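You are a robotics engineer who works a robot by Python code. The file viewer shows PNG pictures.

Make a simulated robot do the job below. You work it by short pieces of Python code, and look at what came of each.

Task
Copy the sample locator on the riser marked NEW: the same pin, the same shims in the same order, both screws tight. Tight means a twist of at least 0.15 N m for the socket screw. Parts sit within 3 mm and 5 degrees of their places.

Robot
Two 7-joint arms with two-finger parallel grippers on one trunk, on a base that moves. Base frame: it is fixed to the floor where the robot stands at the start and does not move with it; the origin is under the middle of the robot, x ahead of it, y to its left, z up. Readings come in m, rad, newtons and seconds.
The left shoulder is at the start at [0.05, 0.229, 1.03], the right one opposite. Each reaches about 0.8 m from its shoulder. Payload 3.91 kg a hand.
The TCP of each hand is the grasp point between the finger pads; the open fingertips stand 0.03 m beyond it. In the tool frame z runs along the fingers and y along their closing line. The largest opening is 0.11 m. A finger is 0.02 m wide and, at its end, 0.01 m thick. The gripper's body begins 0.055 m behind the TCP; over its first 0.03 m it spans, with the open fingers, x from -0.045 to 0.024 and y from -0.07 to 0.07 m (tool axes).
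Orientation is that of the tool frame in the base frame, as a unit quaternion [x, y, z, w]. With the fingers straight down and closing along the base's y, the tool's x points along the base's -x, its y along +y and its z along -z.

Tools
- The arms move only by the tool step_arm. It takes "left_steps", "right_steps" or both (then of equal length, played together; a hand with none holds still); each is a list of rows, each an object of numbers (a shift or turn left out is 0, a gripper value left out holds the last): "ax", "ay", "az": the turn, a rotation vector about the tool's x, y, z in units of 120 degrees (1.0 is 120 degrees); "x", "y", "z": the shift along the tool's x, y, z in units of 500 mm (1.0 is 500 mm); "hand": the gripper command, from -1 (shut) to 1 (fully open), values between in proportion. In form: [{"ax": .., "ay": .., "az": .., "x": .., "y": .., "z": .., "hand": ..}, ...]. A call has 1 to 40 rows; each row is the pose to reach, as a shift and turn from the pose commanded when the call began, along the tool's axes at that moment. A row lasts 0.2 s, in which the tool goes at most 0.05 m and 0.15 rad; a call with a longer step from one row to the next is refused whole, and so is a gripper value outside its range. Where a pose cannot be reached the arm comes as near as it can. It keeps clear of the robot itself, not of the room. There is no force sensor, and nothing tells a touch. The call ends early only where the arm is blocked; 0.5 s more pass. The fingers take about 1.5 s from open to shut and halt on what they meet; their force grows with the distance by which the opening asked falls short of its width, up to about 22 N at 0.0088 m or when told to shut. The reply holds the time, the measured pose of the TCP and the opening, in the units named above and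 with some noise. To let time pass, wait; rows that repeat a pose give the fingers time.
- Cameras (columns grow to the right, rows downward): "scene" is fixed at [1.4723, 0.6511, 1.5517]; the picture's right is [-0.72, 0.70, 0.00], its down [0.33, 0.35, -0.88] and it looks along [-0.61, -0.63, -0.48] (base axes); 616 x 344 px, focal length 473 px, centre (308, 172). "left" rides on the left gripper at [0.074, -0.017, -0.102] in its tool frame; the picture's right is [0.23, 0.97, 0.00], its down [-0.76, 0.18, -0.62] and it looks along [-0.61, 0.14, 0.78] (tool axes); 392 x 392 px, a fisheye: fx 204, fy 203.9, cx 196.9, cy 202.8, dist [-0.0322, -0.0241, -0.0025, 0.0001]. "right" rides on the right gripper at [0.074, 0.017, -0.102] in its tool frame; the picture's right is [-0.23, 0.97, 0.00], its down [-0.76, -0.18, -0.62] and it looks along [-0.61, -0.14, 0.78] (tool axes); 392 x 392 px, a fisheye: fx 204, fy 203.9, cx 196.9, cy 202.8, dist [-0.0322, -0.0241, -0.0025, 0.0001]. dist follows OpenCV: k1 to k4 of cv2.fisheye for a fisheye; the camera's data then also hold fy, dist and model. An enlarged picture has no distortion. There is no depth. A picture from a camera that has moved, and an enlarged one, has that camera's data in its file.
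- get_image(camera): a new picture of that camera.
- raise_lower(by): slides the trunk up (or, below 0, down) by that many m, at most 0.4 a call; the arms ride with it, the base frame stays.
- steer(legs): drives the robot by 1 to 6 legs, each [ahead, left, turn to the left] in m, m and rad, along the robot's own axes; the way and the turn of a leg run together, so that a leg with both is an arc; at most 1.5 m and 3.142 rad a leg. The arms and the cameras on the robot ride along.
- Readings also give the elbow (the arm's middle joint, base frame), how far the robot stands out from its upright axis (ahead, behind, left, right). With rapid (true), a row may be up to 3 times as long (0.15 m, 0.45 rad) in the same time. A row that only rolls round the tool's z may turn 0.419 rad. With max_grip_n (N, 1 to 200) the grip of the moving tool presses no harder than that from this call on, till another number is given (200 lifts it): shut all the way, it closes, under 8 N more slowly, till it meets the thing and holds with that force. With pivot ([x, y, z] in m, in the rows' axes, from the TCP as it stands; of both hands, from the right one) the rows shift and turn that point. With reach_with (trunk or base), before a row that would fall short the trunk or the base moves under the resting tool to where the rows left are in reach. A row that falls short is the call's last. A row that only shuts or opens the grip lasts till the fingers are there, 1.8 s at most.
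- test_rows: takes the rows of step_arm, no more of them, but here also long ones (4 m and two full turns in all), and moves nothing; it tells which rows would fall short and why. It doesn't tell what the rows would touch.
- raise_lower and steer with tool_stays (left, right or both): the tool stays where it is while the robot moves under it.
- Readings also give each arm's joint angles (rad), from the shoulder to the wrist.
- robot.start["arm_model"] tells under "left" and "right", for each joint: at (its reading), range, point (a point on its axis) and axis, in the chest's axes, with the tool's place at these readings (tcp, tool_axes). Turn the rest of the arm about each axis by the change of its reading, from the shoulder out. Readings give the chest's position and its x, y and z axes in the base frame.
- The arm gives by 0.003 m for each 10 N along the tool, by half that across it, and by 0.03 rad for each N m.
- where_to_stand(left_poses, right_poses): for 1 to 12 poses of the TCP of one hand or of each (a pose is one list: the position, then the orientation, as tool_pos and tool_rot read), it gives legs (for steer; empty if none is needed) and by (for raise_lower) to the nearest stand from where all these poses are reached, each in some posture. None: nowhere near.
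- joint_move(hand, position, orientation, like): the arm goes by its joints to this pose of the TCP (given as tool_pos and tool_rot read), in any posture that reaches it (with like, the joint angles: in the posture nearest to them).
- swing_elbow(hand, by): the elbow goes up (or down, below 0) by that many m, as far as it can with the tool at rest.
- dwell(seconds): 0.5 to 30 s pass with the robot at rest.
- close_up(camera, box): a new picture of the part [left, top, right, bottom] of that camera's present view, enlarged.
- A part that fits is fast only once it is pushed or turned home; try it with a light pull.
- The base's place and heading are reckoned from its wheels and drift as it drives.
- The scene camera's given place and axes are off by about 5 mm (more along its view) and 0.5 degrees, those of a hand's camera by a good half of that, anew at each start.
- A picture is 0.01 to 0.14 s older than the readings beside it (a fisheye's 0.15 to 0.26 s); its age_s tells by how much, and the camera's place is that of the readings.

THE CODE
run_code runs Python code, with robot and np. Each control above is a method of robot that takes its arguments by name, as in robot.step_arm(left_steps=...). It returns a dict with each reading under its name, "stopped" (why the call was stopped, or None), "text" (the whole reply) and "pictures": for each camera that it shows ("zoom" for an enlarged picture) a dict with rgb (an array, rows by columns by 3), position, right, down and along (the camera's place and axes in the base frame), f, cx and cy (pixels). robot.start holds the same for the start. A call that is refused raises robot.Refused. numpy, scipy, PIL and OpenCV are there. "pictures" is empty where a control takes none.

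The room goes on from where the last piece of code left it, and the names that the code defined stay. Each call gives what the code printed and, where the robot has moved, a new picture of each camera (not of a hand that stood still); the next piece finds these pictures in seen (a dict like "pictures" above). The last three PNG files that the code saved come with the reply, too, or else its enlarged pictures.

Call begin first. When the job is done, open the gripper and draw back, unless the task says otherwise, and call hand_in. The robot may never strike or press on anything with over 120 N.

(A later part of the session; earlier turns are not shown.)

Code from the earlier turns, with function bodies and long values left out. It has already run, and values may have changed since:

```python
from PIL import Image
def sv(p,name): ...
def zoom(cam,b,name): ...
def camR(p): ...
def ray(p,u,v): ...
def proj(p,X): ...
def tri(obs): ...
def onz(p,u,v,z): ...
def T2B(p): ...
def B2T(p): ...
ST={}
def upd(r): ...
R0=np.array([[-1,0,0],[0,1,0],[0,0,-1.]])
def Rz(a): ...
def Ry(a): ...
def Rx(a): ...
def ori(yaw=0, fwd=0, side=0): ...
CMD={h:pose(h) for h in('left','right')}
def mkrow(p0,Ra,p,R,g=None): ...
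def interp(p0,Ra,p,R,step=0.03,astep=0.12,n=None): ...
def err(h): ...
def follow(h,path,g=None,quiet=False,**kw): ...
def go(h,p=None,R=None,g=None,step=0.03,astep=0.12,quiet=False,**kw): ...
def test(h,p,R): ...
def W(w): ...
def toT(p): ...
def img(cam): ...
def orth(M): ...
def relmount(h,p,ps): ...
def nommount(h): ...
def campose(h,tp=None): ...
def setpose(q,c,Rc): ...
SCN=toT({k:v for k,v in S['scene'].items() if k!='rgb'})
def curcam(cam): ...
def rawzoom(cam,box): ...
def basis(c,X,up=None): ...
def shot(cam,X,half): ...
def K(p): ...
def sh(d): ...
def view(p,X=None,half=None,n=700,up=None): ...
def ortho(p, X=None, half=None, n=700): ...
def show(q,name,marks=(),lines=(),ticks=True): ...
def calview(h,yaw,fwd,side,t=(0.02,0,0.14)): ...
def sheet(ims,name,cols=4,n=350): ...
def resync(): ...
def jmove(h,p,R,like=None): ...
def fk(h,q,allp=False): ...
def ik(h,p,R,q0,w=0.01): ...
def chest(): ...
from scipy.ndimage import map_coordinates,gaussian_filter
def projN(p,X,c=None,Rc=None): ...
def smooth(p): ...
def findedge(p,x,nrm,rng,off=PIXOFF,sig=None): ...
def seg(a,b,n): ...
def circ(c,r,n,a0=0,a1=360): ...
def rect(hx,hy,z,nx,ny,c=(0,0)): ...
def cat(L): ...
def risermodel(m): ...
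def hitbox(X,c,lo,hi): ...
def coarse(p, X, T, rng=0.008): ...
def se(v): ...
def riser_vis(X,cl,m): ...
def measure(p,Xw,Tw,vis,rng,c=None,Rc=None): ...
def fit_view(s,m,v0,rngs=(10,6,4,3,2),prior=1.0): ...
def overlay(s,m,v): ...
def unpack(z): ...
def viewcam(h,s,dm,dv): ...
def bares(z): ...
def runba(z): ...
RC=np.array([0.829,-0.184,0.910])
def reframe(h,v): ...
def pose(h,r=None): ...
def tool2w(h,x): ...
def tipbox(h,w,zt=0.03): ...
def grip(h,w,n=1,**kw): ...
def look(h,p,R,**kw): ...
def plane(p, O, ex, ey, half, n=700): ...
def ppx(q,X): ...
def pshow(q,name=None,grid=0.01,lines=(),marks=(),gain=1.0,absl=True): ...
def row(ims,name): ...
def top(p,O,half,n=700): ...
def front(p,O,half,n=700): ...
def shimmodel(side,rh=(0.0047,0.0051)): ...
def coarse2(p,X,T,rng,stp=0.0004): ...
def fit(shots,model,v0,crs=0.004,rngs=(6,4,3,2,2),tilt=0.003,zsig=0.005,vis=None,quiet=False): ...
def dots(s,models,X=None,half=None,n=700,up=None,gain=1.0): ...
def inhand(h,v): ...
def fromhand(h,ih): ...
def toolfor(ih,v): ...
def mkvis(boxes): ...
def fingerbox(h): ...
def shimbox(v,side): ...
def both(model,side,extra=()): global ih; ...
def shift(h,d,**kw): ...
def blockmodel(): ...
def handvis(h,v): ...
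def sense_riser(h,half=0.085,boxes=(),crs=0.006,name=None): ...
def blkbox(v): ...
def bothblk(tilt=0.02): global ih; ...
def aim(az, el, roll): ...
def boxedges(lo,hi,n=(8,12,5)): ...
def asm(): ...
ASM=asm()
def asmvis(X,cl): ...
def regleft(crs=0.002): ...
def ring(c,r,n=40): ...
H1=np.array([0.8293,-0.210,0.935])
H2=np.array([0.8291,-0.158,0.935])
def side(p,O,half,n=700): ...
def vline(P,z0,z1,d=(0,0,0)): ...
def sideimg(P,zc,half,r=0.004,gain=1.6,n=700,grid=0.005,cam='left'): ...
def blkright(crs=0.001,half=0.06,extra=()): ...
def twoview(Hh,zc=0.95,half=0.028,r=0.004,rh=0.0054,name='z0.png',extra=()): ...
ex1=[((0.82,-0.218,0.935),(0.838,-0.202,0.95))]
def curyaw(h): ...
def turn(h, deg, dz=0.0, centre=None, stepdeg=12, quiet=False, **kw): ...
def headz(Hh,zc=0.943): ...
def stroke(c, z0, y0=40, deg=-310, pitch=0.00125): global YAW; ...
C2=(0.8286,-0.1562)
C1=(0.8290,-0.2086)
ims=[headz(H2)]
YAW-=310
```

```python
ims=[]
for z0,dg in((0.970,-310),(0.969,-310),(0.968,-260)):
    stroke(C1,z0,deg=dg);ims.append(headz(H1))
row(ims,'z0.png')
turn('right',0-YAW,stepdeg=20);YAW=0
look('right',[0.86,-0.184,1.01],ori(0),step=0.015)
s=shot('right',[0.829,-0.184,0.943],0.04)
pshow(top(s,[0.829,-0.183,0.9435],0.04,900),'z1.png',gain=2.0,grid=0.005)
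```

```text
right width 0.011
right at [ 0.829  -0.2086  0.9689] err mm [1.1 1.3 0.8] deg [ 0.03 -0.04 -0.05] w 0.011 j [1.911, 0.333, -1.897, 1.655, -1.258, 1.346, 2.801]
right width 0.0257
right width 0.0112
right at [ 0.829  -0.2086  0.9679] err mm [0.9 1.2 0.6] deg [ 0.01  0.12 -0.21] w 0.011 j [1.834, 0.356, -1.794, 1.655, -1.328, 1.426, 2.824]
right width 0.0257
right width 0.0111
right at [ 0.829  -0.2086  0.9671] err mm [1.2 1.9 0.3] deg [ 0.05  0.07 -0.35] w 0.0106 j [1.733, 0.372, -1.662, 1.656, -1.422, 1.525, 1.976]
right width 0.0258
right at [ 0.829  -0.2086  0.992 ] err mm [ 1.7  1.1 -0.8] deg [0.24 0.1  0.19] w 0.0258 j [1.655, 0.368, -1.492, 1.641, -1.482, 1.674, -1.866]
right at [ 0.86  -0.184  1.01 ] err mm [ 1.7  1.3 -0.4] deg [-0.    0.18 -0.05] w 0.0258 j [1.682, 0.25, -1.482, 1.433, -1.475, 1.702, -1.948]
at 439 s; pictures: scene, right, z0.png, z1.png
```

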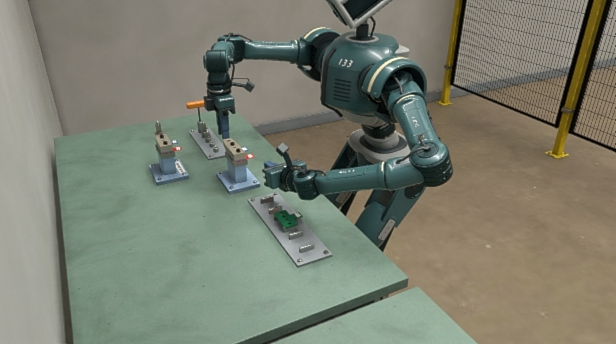

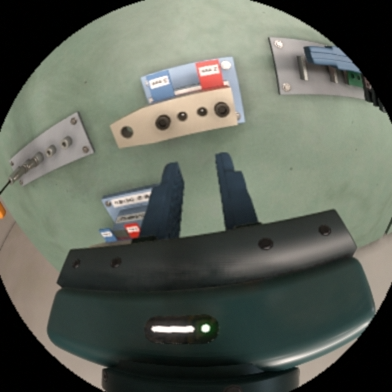

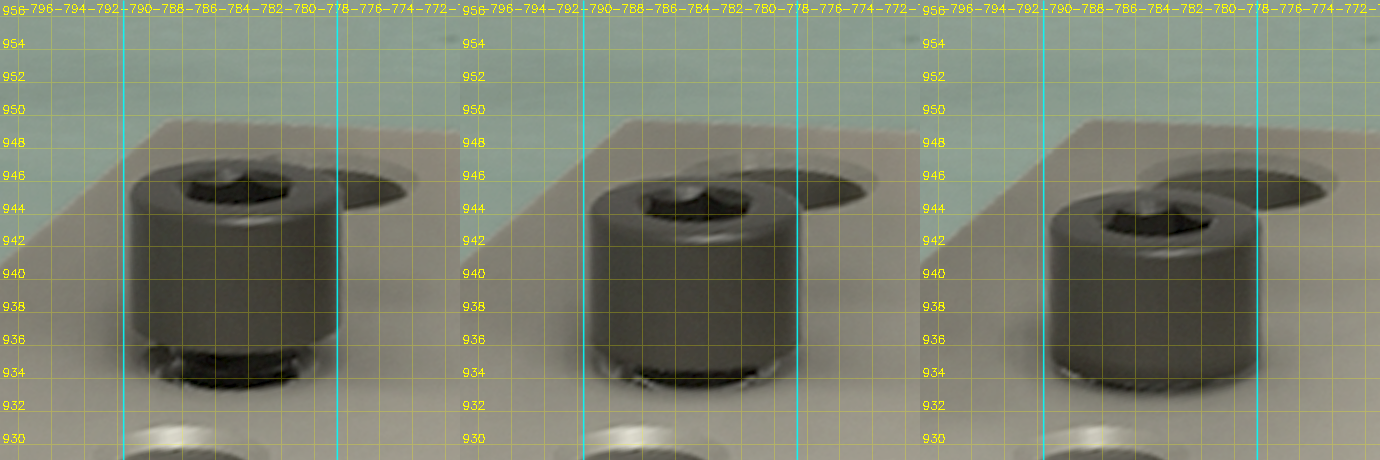

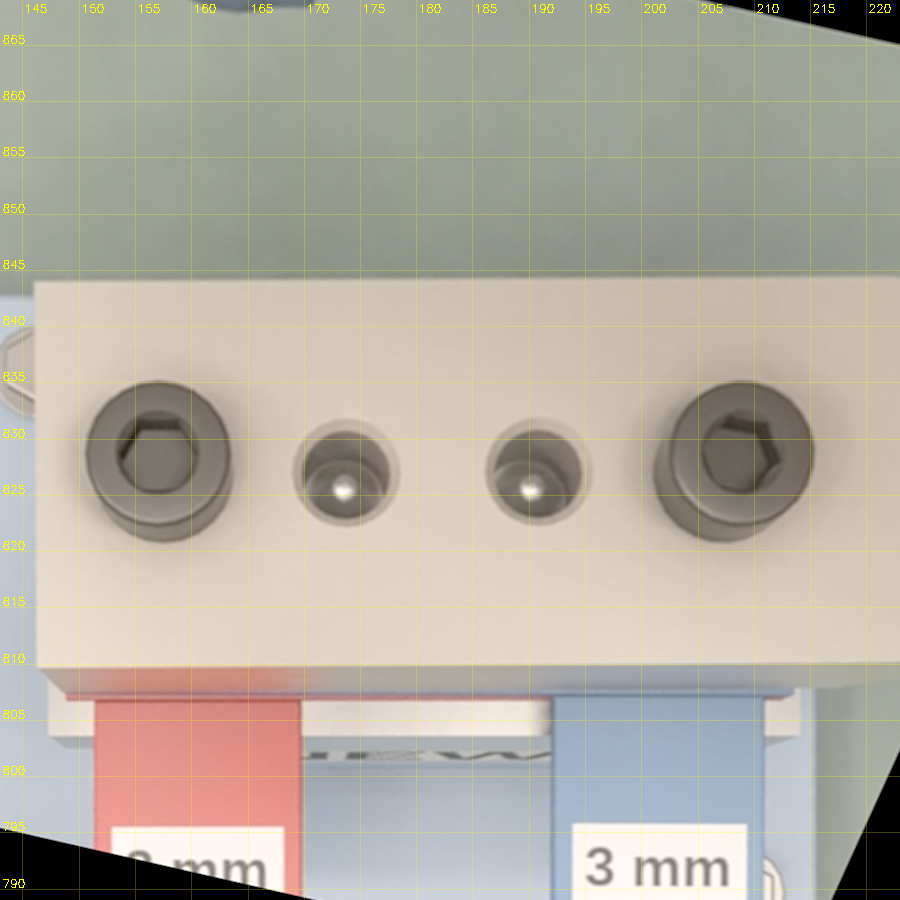

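```python
def hexpts(c,ang,r=0.0036):
    t=np.radians(ang+60*np.arange(7));return np.array(c)+r*np.c_[np.cos(t),np.sin(t),0*t]
def hexangle(h,Hh,ztop=0.9432,guess=None):
    s=shot(h,[Hh[0],Hh[1],ztop],0.018)
    m=cat([circ((0,0,-0.0002),0.00645,40)]);v=fit([s],m,[Hh[0],Hh[1],ztop,0,0,0],crs=0.0024,rngs=(6,4,3),tilt=1e-4,zsig=1e-4,quiet=True)
    c=v[:3]+[0,0,-0.0007];q=top(s,c,0.008,400);g=gaussian_filter(q['rgb'].astype(float).mean(2),2.0);gy,gx=np.gradient(g)
    best=[]
    for a in np.arange(0,60,1.0):
        sc=0
        for r in np.arange(0.0034,0.0040,0.0001):
            P=np.array([ppx(q,x) for x in hexpts(c,a,r)]);t=0
            for i in range(6):
                d=P[i+1]-P[i];n=np.array([-d[1],d[0]])/np.linalg.norm(d);x=P[i]+np.linspace(.1,.9,12)[:,None]*d
                t+=np.sqrt(abs(np.mean(map_coordinates(gx,[x[:,1],x[:,0]],order=1)*n[0]+map_coordinates(gy,[x[:,1],x[:,0]],order=1)*n[1])))
            if t>sc: sc=t;rr=r
        best.append((sc,a,rr))
    sc,a,rr=max(best);print('centre',(v[:3]*1000).round(2),'hex',a,rr)
    return a,np.hstack([pshow(q,gain=2.5,grid=0),pshow(q,lines=[hexpts(c,a,rr)],gain=2.5,grid=0)])
ims=[];HEX={}
for nm,Hh in(('2',H2),('1',H1)):
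    look('right',[Hh[0]+0.0726,Hh[1]-0.014,1.0],ori(0),step=0.015)
    HEX[nm],im=hexangle('right',Hh+[0,0.001,0]);ims.append(im)
Image.fromarray(np.vstack(ims)).save('z0.png')
go('right',[0.84,-0.25,1.05],ori(0))
go('right',[0.829,-0.45,1.06],ori(-90),astep=0.14,g=W(0.045))
look('right',[0.829,-0.591,1.02],ori(-180),astep=0.14)
ky1=shot('right',[0.829,-0.591,0.925],0.06)
pshow(top(ky1,[0.829,-0.591,0.936],0.055,800),'z1.png',grid=0.005)
```

```text
right at [ 0.9017 -0.172   1.    ] err mm [ 1.4  1.3 -0.3] deg [-0.    0.18 -0.17] w 0.0258 j [1.669, 0.147, -1.503, 1.197, -1.508, 1.684, -2.086]
centre [ 828.89 -156.64  943.25] hex 30.0 0.0034999999999999996
right at [ 0.9019 -0.224   1.    ] err mm [2.3 2.1 1.1] deg [ 0.13  0.09 -0.05] w 0.0258 j [1.665, 0.297, -1.496, 1.312, -1.506, 1.691, -2.121]
centre [ 827.75 -209.18  943.21] hex 19.0 0.0034999999999999996
right at [ 0.84 -0.25  1.05] err mm [1.1 1.6 0.9] deg [ 0.15 -0.03 -0.17] w 0.0258 j [1.74, 0.454, -1.424, 1.614, -1.405, 1.78, -1.955]
right at [ 0.829 -0.45   1.06 ] err mm [2.4 1.  1.4] deg [ 0.03 -0.04 -0.37] w 0.0448 j [1.782, 0.981, -1.452, 1.744, -1.396, 1.84, -0.775]
right at [ 0.829 -0.591  1.02 ] err mm [ 1.4  1.7 -0.4] deg [ 0.15 -0.03 -0.17] w 0.0448 j [1.777, 1.229, -1.567, 1.6, -1.492, 1.768, 0.38]
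at 450 s; pictures: scene, right, z0.png, z1.png
```

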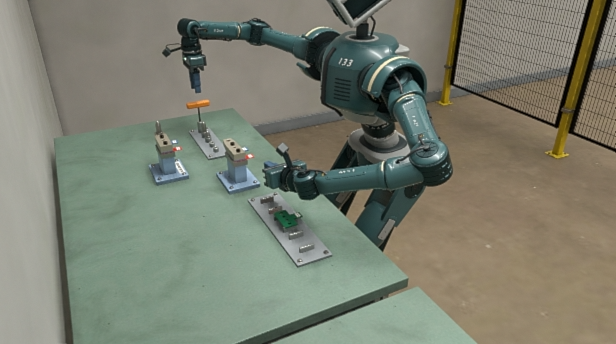

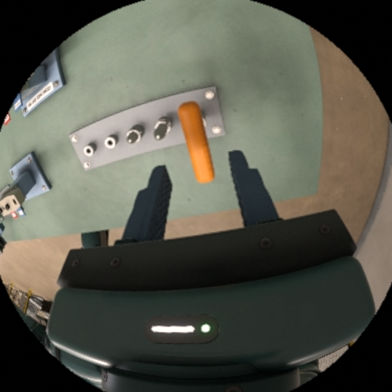

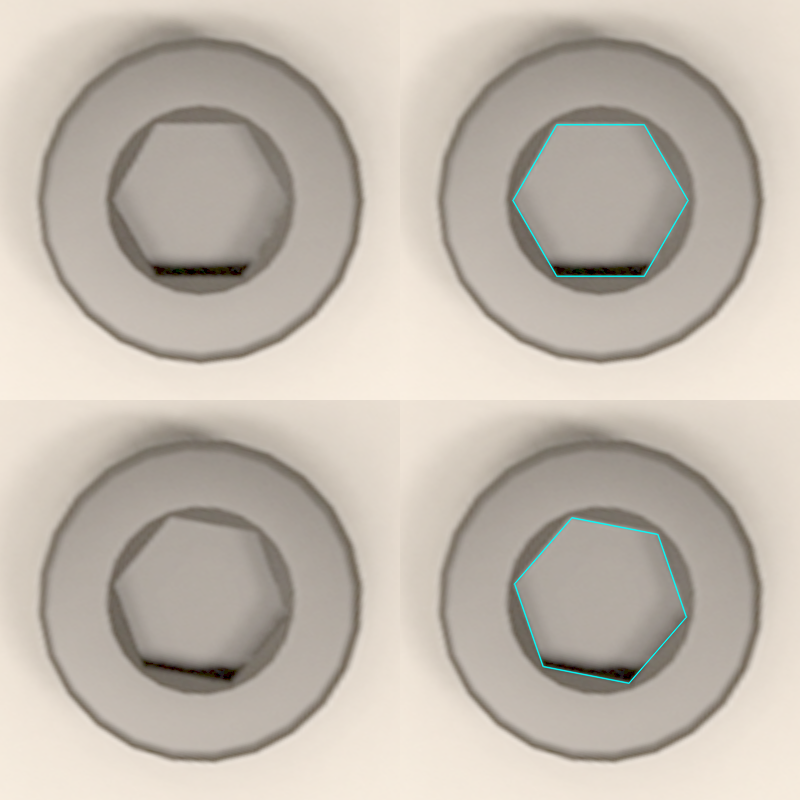

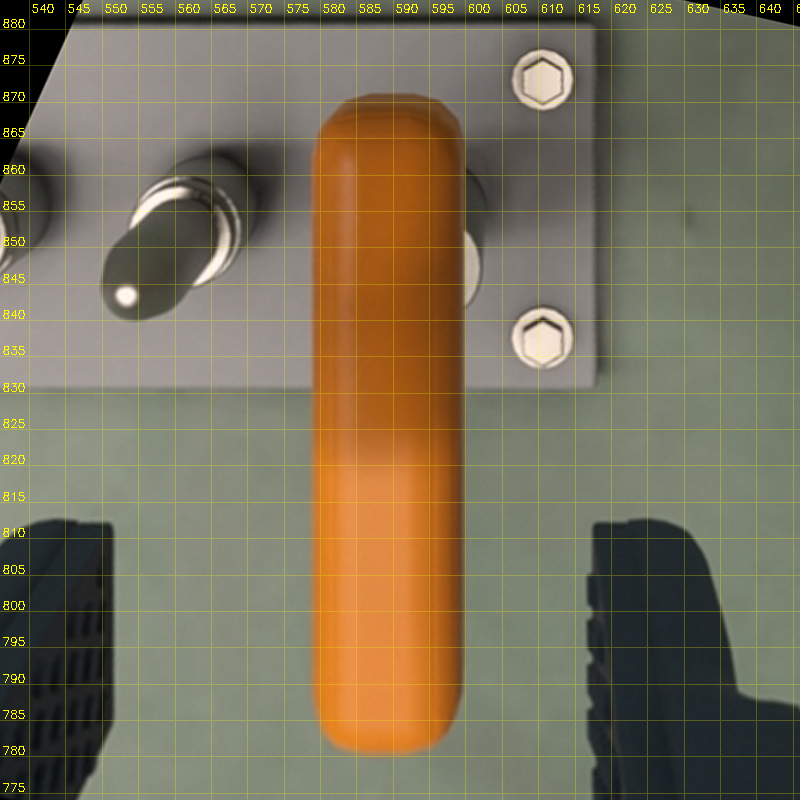

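```python
look('right',[0.828,-0.5895,0.985],ori(-180),step=0.01)
a,s=sideimg([0.829,-0.591],0.92,0.065,0.003,grid=0.005,gain=1.2)
ky2=shot('right',[0.829,-0.591,0.93],0.06)
row([a,pshow(top(ky2,[0.829,-0.591,0.936],0.055),grid=0.005)],'z0.png')
```

```text
right at [ 0.828  -0.5895  0.985 ] err mm [1.5 1.3 0.9] deg [ 0.15 -0.03 -0.05] w 0.0448 j [1.71, 1.248, -1.588, 1.63, -1.517, 1.684, 0.384]
at 451 s; pictures: scene, right, z0.png
```

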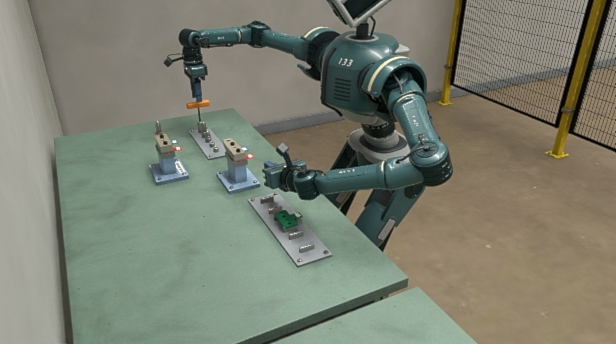

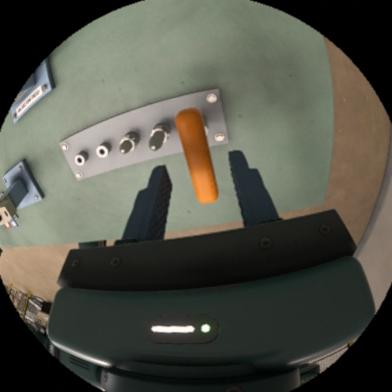

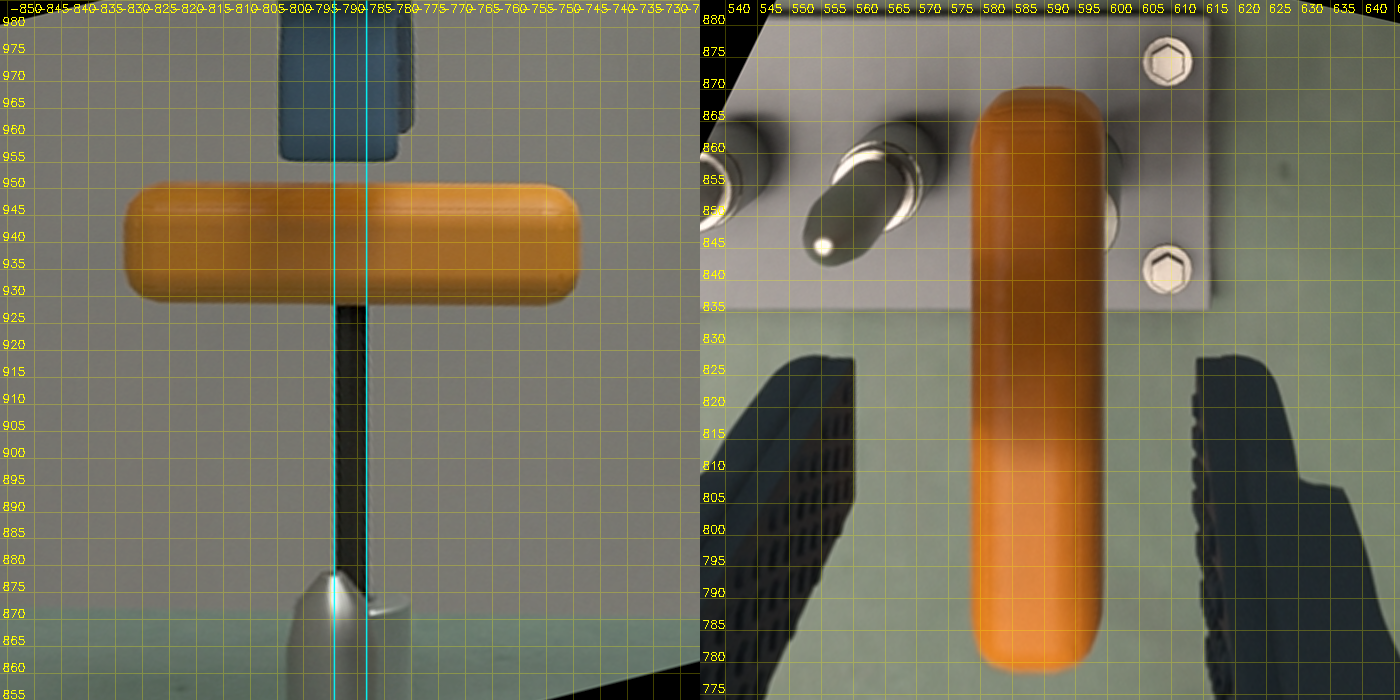

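```python
look('right',[0.8276,-0.5891,0.946],ori(-180),step=0.008)
a,s=sideimg([0.829,-0.591],0.92,0.065,0.003,grid=0.005,gain=1.2)
grip('right',0.0,max_grip_n=200);upd(robot.dwell(seconds=0.5))
KEYHOME=(CMD['right'][0].copy(),CMD['right'][1].copy())
ky3=shot('right',[0.829,-0.591,0.90],0.07)
shift('right',[0,0,0.06],step=0.005)
b,s=sideimg([0.829,-0.591],0.93,0.08,0.003,grid=0.01,gain=1.2)
row([a,b],'z0.png')
```

```text
right at [ 0.8276 -0.5891  0.946 ] err mm [ 0.5  1.7 -0.1] deg [ 0.16 -0.14 -0.05] w 0.0448 j [1.632, 1.258, -1.613, 1.648, -1.548, 1.588, 0.386]
right width 0.0197
right at [ 0.8276 -0.5891  1.006 ] err mm [ 1.9  1.3 -0.5] deg [ 0.16 -0.14 -0.05] w 0.0194 j [1.724, 1.239, -1.539, 1.621, -1.51, 1.745, 0.386]
at 458 s; pictures: scene, right, z0.png
```

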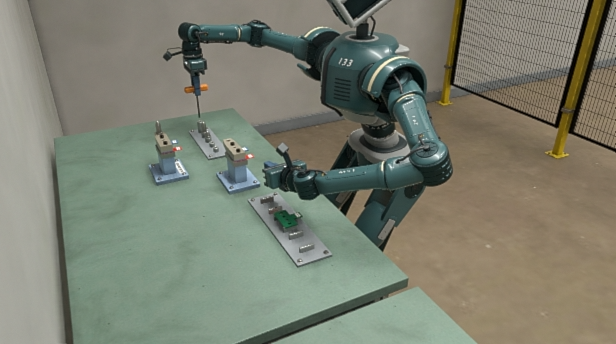

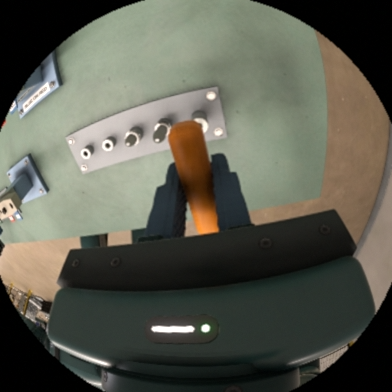

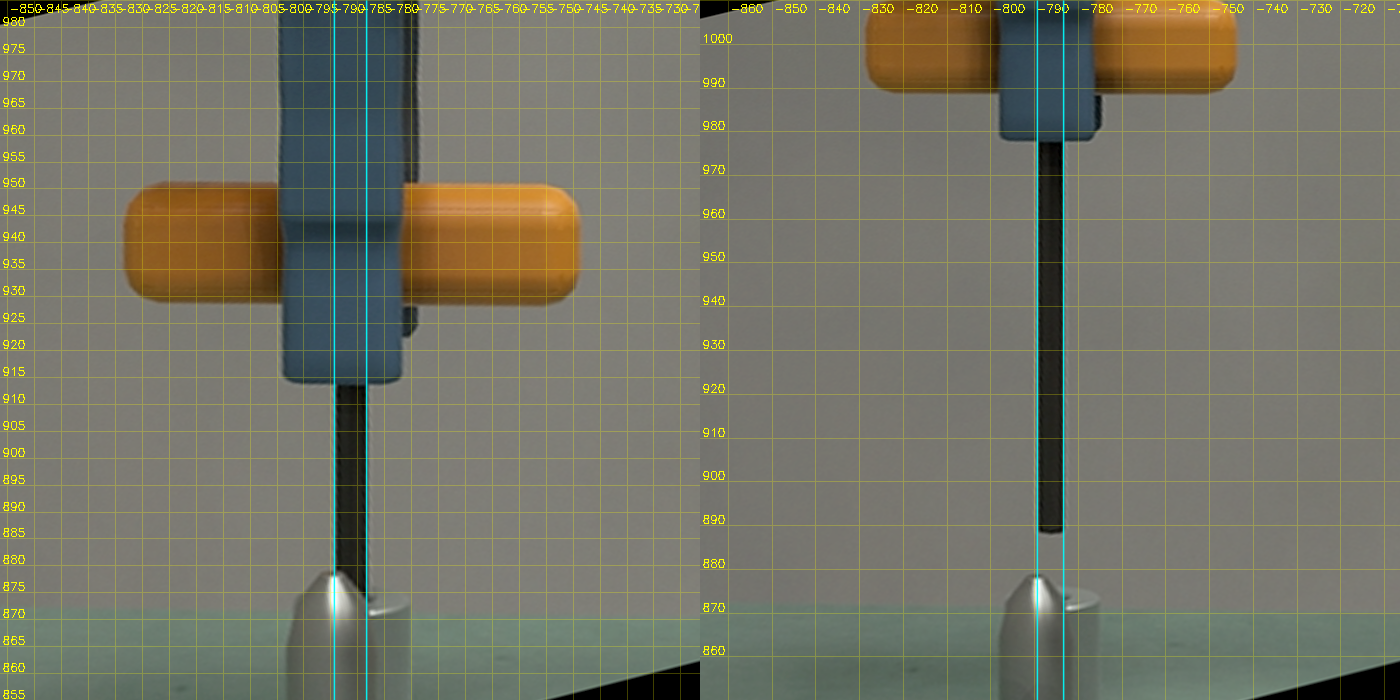

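```python
go('right',[0.8276,-0.5891,1.10],step=0.02)
go('right',[0.829,-0.40,1.10],ori(-180),step=0.025)
go('right',[0.8288,-0.1565,1.10],ori(-180),step=0.025);YAW=-180
look('right',[0.8288,-0.1565,1.075],ori(-180),step=0.008)
def keymeas(Hh,z0=0.960,z1=0.985,zc=0.96,half=0.03):
    O=np.array([Hh[0],Hh[1],zc]);s=shot('left',O,half*1.1);q=side(s,O,half,600);sc=2*half/600
    g=gaussian_filter(q['rgb'].astype(float).mean(2),1.0);zs=[];cs=[];ws=[]
    for z in np.linspace(z0,z1,12):
        y=int(300-(z-zc)/sc);pr=g[y-2:y+3].mean(0);d=np.gradient(pr);k=int(0.0065/sc)
        i=300-k+np.argmin(d[300-k:300]);j=300+np.argmax(d[300:300+k])
        def sub(i): a,b,c=d[i-1:i+2];return i+0.5*(a-c)/(a-2*b+c)
        l,r=sub(i),sub(j);zs.append(z);cs.append(((l+r)/2-300)*sc);ws.append((r-l)*sc)
    from scipy.stats import theilslopes
    sl,ic,_,_=theilslopes(cs,np.array(zs)-0.943)
    return ic*1000,np.degrees(sl),np.median(ws)*1000,q
ims=[]
for yw in(-180,-135,-90,-45,0,15,30):
    if yw!=YAW: turn('right',yw-YAW,stepdeg=12,quiet=True);YAW=yw;upd(robot.dwell(seconds=0.5))
    ic,sl,wd,q=keymeas(H2,0.968,0.988)
    v,s=blkright(crs=0.002)
    print(yw,'tip right of hole %.2f mm, lean %.2f deg, width %.2f'%(ic,sl,wd),'err',err('right')[0].round(1))
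    ims.append(pshow(q,gain=1.8,grid=0.005))
sheet(ims,'z0.png',cols=4,n=400)
```

```text
right at [ 0.8276 -0.5891  1.1   ] err mm [1.6 2.3 1.4] deg [ 0.16 -0.14 -0.05] w 0.0194 j [1.883, 1.155, -1.466, 1.504, -1.461, 1.97, 0.375]
right at [ 0.829 -0.4    1.1  ] err mm [ 3.5  2.2 -1.3] deg [ 0.05 -0.16 -0.05] w 0.0194 j [1.953, 0.838, -1.553, 1.695, -1.271, 1.834, 0.895]
right at [ 0.8288 -0.1565  1.1   ] err mm [ 2.4  1.3 -0.9] deg [ 0.16 -0.14 -0.05] w 0.0194 j [1.941, 0.175, -1.541, 1.391, -1.223, 1.724, 1.246]
right at [ 0.8288 -0.1565  1.075 ] err mm [ 2.   1.6 -0.8] deg [ 0.05 -0.16 -0.05] w 0.0194 j [1.902, 0.188, -1.566, 1.435, -1.253, 1.681, 1.262]
fit [ 829.07 -183.13  935.57] [-0.01 -0.    0.23] n 136 med 0.15
-180 tip right of hole -0.34 mm, lean -0.12 deg, width 6.40 err [ 1.9  1.6 -0.5]
fit [ 828.87 -182.88  934.32] [-0.03 -0.01  0.16] n 111 med 0.17
-135 tip right of hole -0.70 mm, lean 0.02 deg, width 6.59 err [ 2.1  2.1 -0.3]
fit [ 829.75 -182.29  935.38] [ 0.   -0.    0.18] n 38 med 0.14
-90 tip right of hole 0.36 mm, lean 0.15 deg, width 6.55 err [0.8 0.3 0.2]
fit [ 828.38 -182.65  935.24] [-0.    0.    0.32] n 48 med 0.11
-45 tip right of hole -0.47 mm, lean 0.11 deg, width 6.00 err [ 1.   1.8 -0.8]
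fit [ 828.6  -183.15  935.23] [-0.01  0.01  0.23] n 121 med 0.15
0 tip right of hole 0.18 mm, lean -0.08 deg, width 6.43 err [ 0.7  0.8 -1.5]
fit [ 828.38 -182.79  934.97] [-0.01  0.    0.4 ] n 133 med 0.24
15 tip right of hole 0.00 mm, lean -0.11 deg, width 5.99 err [ 1.   0.5 -1.5]
fit [ 828.59 -182.67  934.72] [-0.01  0.    0.48] n 140 med 0.17
30 tip right of hole 0.30 mm, lean -0.16 deg, width 6.54 err [ 2.2  2.2 -0.2]
at 475 s; pictures: scene, right, z0.png
```

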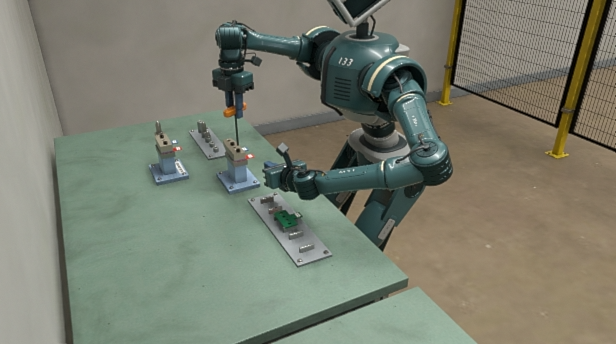

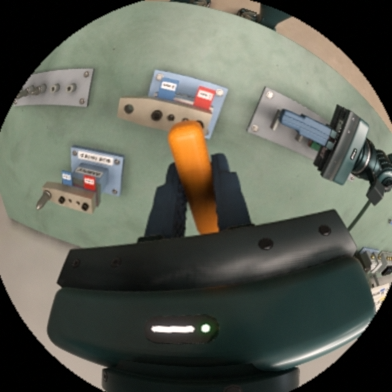

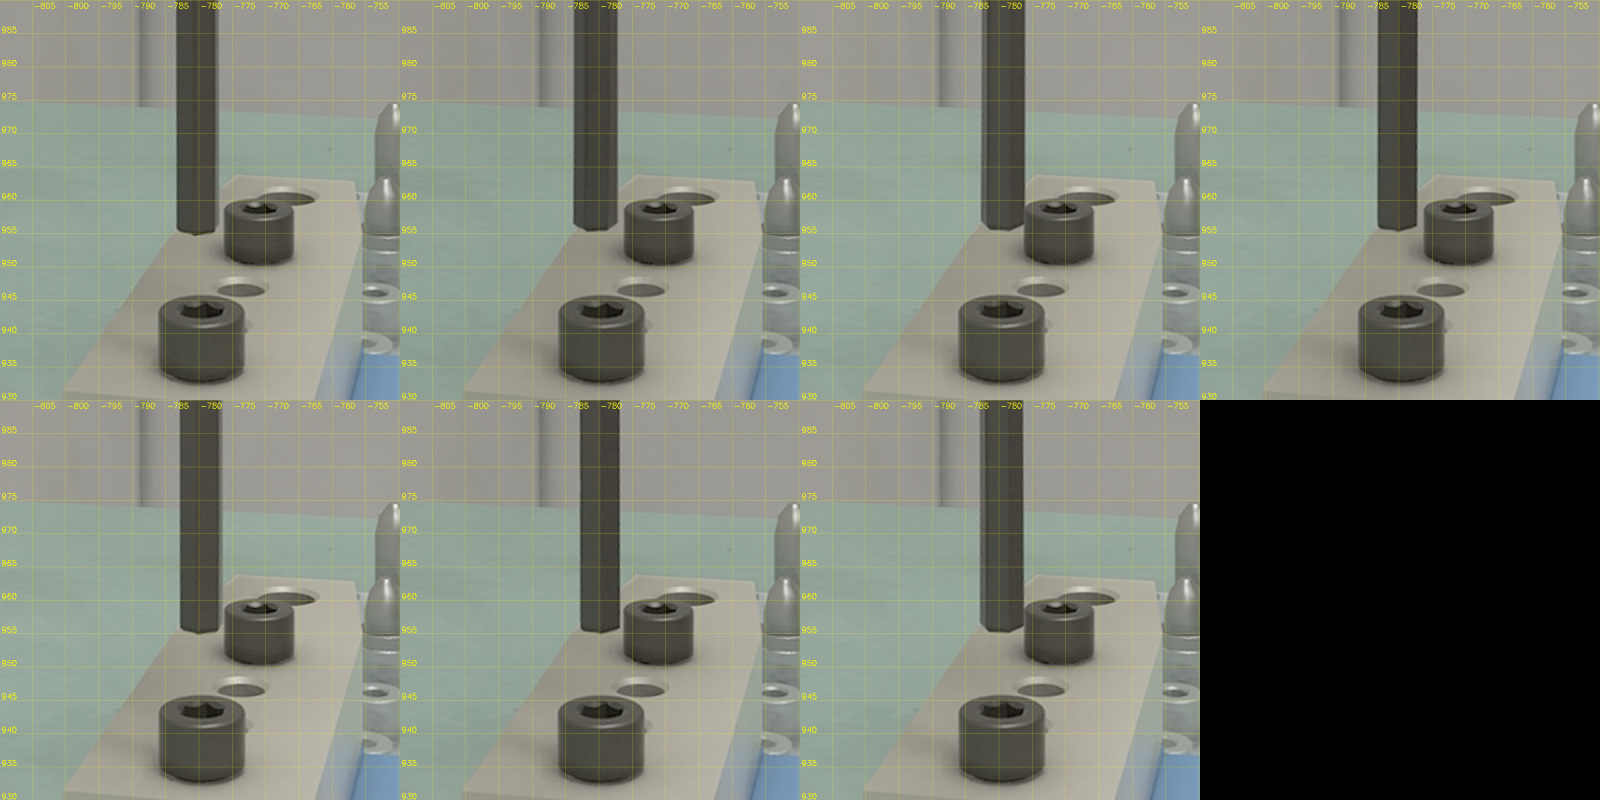

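```python
turn('right',0-YAW,stepdeg=12,quiet=True);YAW=0;upd(robot.dwell(seconds=0.5))
s=shot('scene',RC+[0,0,-0.02],0.085)
w=fit([s],ASM,np.r_[RC,0,0,0],crs=0.014,rngs=(14,10,6,4,3,2),tilt=0.01,zsig=0.01,vis=asmvis)
Image.fromarray(dots(s,[(ASM,w)],n=800)).save('z1.png')
```

```text
fit [ 828.02 -188.03  904.34] [-0.04 -0.    0.18] n 265 med 0.2
at 477 s; pictures: scene, right, z1.png
```

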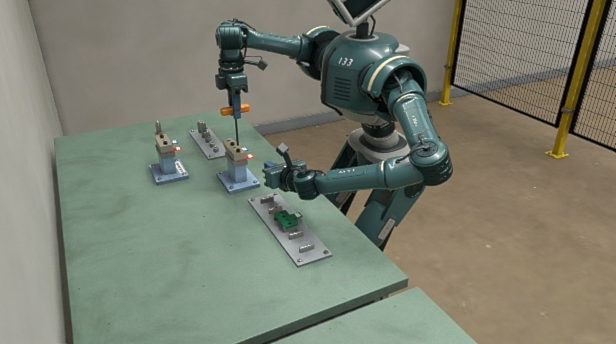

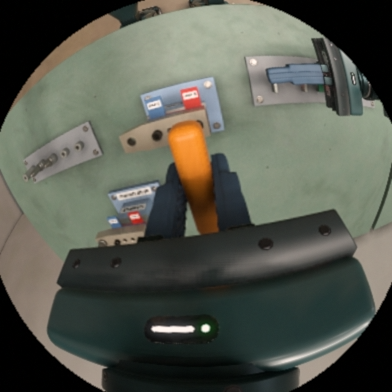

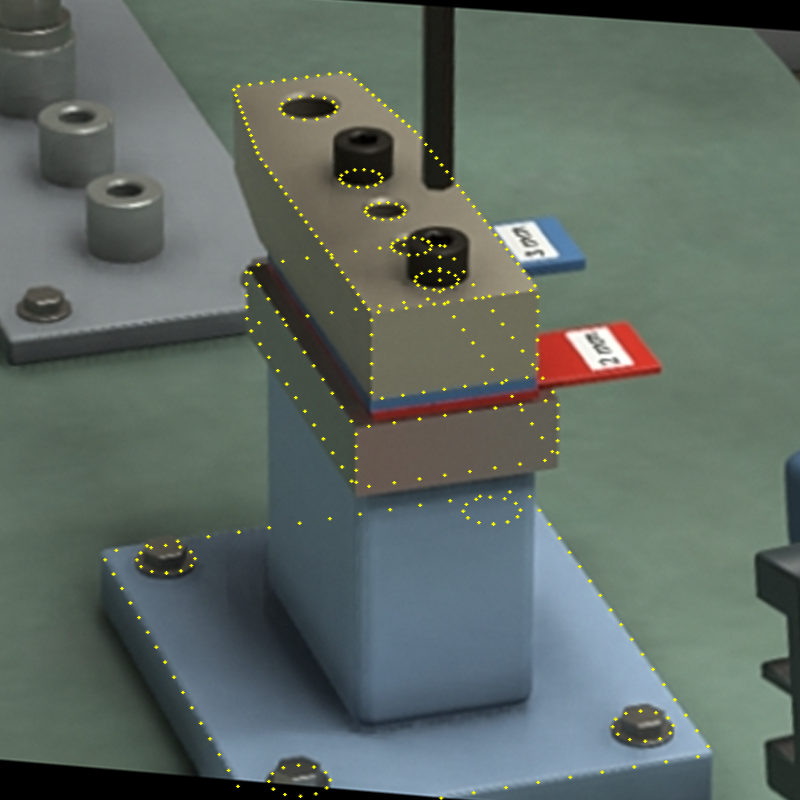

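```python
R_,t_=se(w);SCN=setpose(dict(SCN),R_.T@(SCN['position']-t_)+RC,R_.T@orth(camR(SCN)))
from scipy.stats import theilslopes
def edges2(q,zs,r,tol):
    n=q['n'];sc=2*q['half']/n;zc=q['O'][2];g=gaussian_filter(q['rgb'].astype(float).mean(2),1.2);cs=[];ws=[]
    for z in zs:
        y=int(round(n/2-(z-zc)/sc));pr=g[y-2:y+3].mean(0);d=np.gradient(pr);c=n//2
        a,b=int((r+tol)/sc),int(max(r-tol,0)/sc)
        i=c-a+np.argmin(d[c-a:c-b]);j=c+b+np.argmax(d[c+b:c+a])
        def half(i,sg):
            k=int(0.0007/sc);wv=np.clip(sg*d[i-k:i+k+1],0,None)**2;return (wv*np.arange(i-k,i+k+1)).sum()/max(wv.sum(),1e-9)
        l,r_=half(i,-1),half(j,1);cs.append(((l+r_)/2-n/2)*sc);ws.append((r_-l)*sc)
    return np.array(cs),np.array(ws)
def keyoff(Hh,name='z0.png',tipz=None):
    tipz=tipz or CMD['right'][0][2]-0.1192
    O=np.array([Hh[0],Hh[1],0.952]);A=[];b=[];ims=[]
    for cam in('left','scene'):
        s=shot(cam,O,0.024);q=side(s,O,0.022,600)
        zs=np.linspace(max(tipz+0.004,0.951),0.972,14);cs,ws=edges2(q,zs,0.003,0.0024)
        hc,hw=edges2(q,np.linspace(0.937,0.941,6),0.0065,0.0016)
        k=np.median(cs);h=np.median(hc);A.append(q['ex'][:2]);b.append(k-h)
        print(cam,'key %.2f (sd %.2f, w %.2f) head %.2f (sd %.2f, w %.2f)'%tuple(1000*np.array([k,cs.std(),np.median(ws),h,hc.std(),np.median(hw)])))
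        ims.append(pshow(q,gain=1.8,grid=0.005,lines=[vline(Hh,.93,.975,q['ex']*h)]))
    d=np.linalg.solve(np.array(A),np.array(b));print('key - head (u,v) mm',(d*1000).round(2));row(ims,name);return d
shift('right',[0,0,-0.0095],step=0.003)
d=keyoff(H2)
```

```text
right at [ 0.8288 -0.1565  1.0655] err mm [ 1.3  2.5 -0.3] deg [ 0.03 -0.04  0.08] w 0.0194 j [1.812, 0.188, -1.475, 1.45, -1.351, 1.735, -1.855]
left key -0.67 (sd 0.06, w 6.21) head 0.18 (sd 0.04, w 12.85)
scene key -0.11 (sd 0.02, w 6.58) head 0.20 (sd 0.04, w 12.89)
key - head (u,v) mm [0.66 0.99]
at 478 s; pictures: scene, right, z0.png
```

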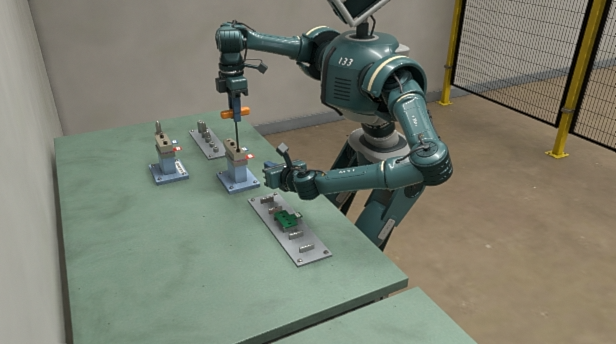

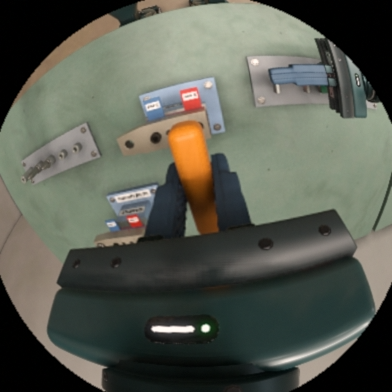

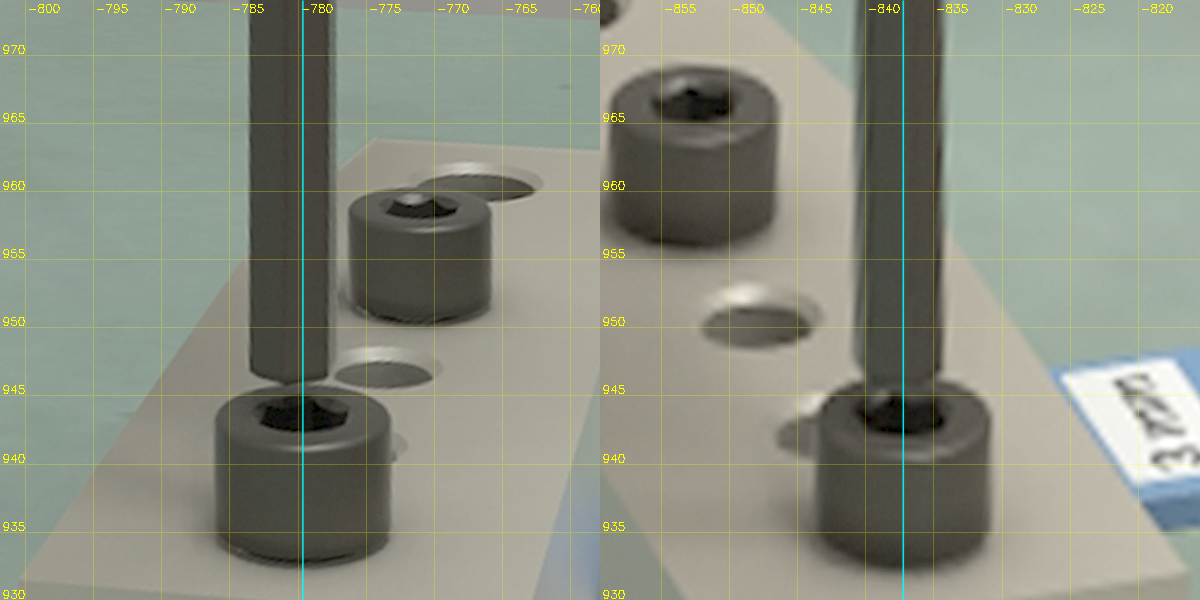

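```python
shift('right',[-0.0006,-0.0008,-0.002],step=0.002)
d=keyoff(H2)
```

```text
right at [ 0.8282 -0.1573  1.0635] err mm [2.3 0.8 1.3] deg [ 0.05 -0.16  0.08] w 0.0194 j [1.808, 0.194, -1.477, 1.461, -1.353, 1.731, -1.85]
left key 0.43 (sd 0.07, w 6.05) head 0.17 (sd 0.04, w 12.84)
scene key 0.74 (sd 0.02, w 6.55) head 0.21 (sd 0.05, w 12.86)
key - head (u,v) mm [-0.38  0.57]
at 479 s; pictures: scene, z0.png
```

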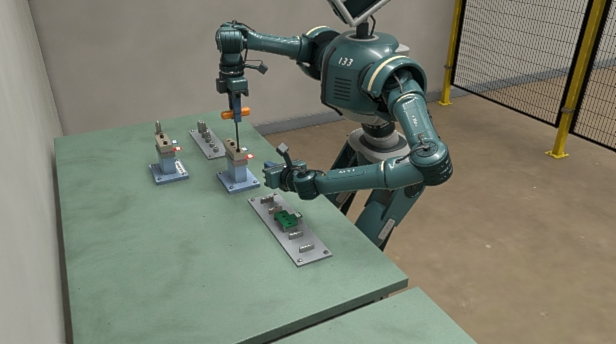

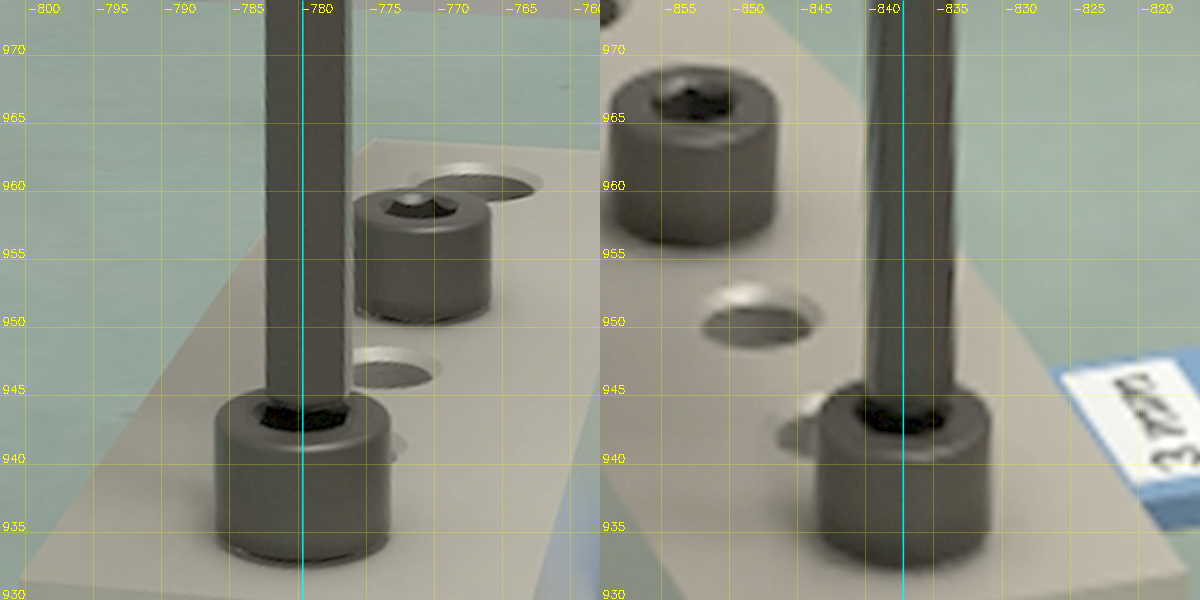

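```python
shift('right',[0.0004,-0.0002,-0.0008],step=0.002)
d=keyoff(H2)
if np.abs(d).max()<0.0006:
    shift('right',[0,0,-0.003],step=0.0007)
    d=keyoff(H2,'z1.png')
def handleimg(Hh):
    O=np.array([Hh[0],Hh[1],1.0]);s=shot('left',O,0.075);return pshow(side(s,O,0.07),gain=1.3,grid=0.005)
Image.fromarray(handleimg(H2)).save('z2.png')
```

```text
right at [ 0.8286 -0.1575  1.0627] err mm [1.9 0.8 2.1] deg [ 0.03 -0.04  0.08] w 0.0194 j [1.808, 0.194, -1.477, 1.459, -1.353, 1.733, -1.85]
left key 0.41 (sd 0.07, w 6.05) head 0.17 (sd 0.04, w 12.84)
scene key 0.72 (sd 0.02, w 6.55) head 0.20 (sd 0.04, w 12.87)
key - head (u,v) mm [-0.36  0.56]
right at [ 0.8286 -0.1575  1.0597] err mm [1.  1.1 0.2] deg [ 0.05 -0.16  0.08] w 0.0194 j [1.801, 0.195, -1.48, 1.466, -1.358, 1.726, -1.848]
left key 0.18 (sd 0.07, w 6.06) head 0.19 (sd 0.04, w 12.82)
scene key 0.36 (sd 0.02, w 6.57) head 0.21 (sd 0.05, w 12.87)
key - head (u,v) mm [-0.06  0.31]
at 482 s; pictures: scene, right, z0.png, z1.png, z2.png
```

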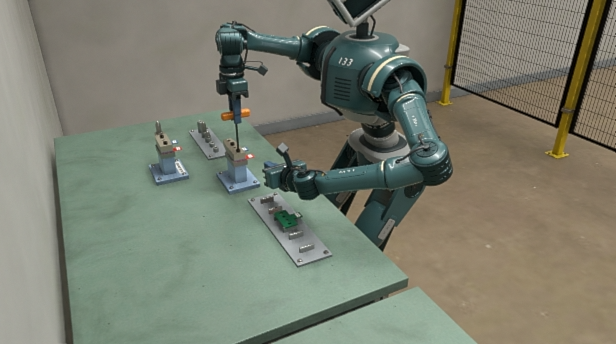

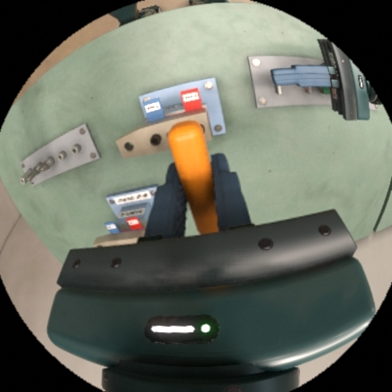

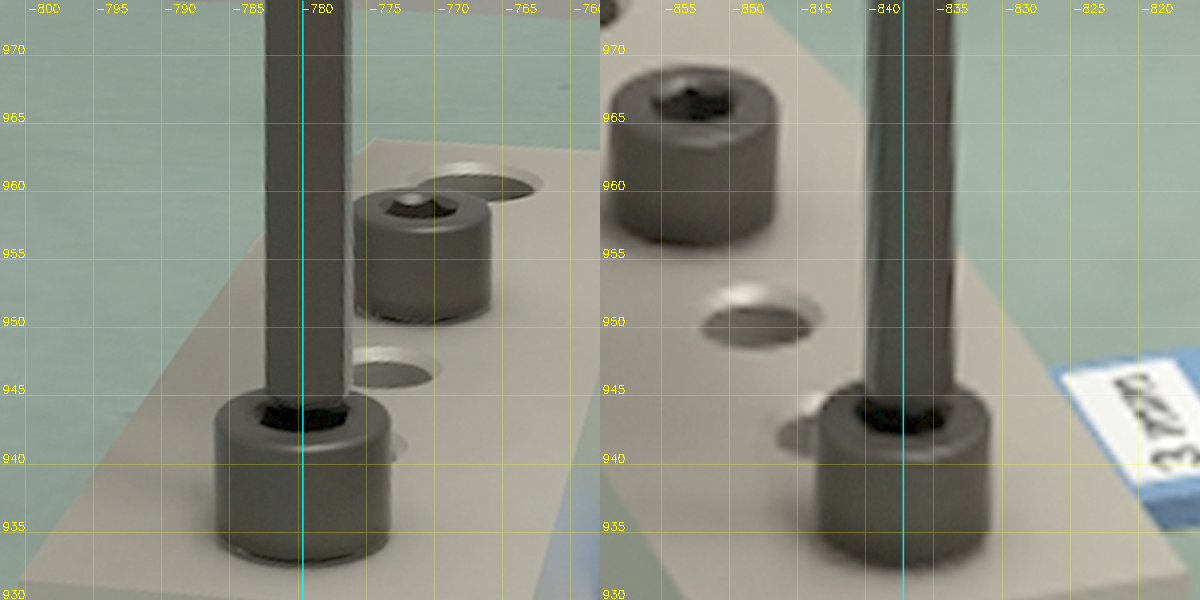

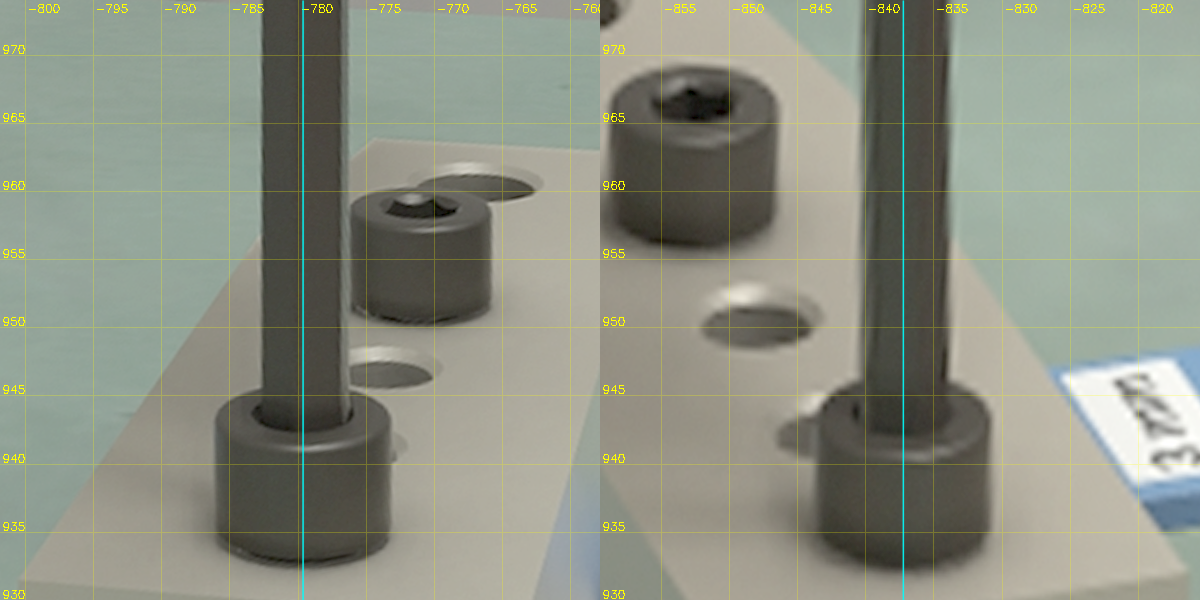

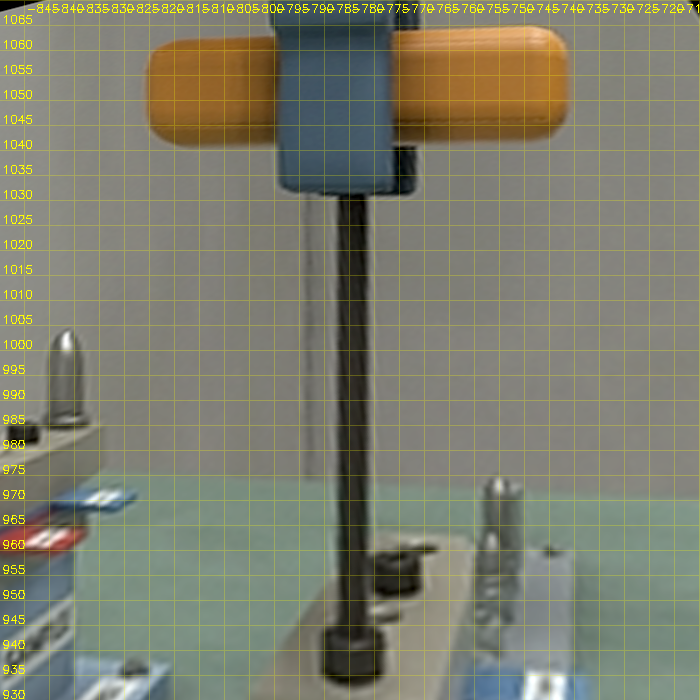

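```python
def handlez(Hh,cam='scene'):
    O=np.array([Hh[0],Hh[1],1.05]);s=shot(cam,O,0.05);q=side(s,O,0.05,500);im=q['rgb'].astype(float)
    o=np.clip((im[...,0]-im[...,2]-30)/30,0,1);ys=(o.sum(1)*np.arange(500)).sum()/o.sum()
    return 1.05-(ys-250)*0.0002,q
z,q=handlez(H2);print('handle',z,'cmd',CMD['right'][0][2],z-CMD['right'][0][2])
for i in range(3):
    shift('right',[0,0,-0.0013],step=0.0007,quiet=True)
    z,q=handlez(H2);v,s=blkright()
    print('handle %.5f cmd %.5f diff %.5f'%(z,CMD['right'][0][2],z-CMD['right'][0][2]),err('right')[0],ST['right_grip_width'])
    if z-CMD['right'][0][2]>-0.0062: break
d=keyoff(H2,'z1.png');pshow(q,'z0.png')
```

```text
handle 1.0528725861538448 cmd 1.0597 -0.006827413846155261
fit [ 828.35 -182.87  934.61] [-0.    0.01  0.19] n 118 med 0.17
handle 1.05158 cmd 1.05840 diff -0.00682 [1.5578 1.307  0.6803] 0.0194
fit [ 828.36 -182.86  934.35] [0.   0.01 0.17] n 120 med 0.16
handle 1.05061 cmd 1.05710 diff -0.00649 [ 1.9341  2.1507 -0.319 ] 0.0194
fit [ 828.39 -182.84  933.14] [0.01 0.01 0.17] n 120 med 0.17
handle 1.05059 cmd 1.05580 diff -0.00521 [1.8383 2.1221 0.8809] 0.0194
left key 0.01 (sd 0.06, w 6.08) head 0.05 (sd 0.04, w 12.85)
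scene key 0.37 (sd 0.02, w 6.59) head 0.21 (sd 0.05, w 12.87)
key - head (u,v) mm [-0.04  0.41]
at 485 s; pictures: scene, z1.png, z0.png
```

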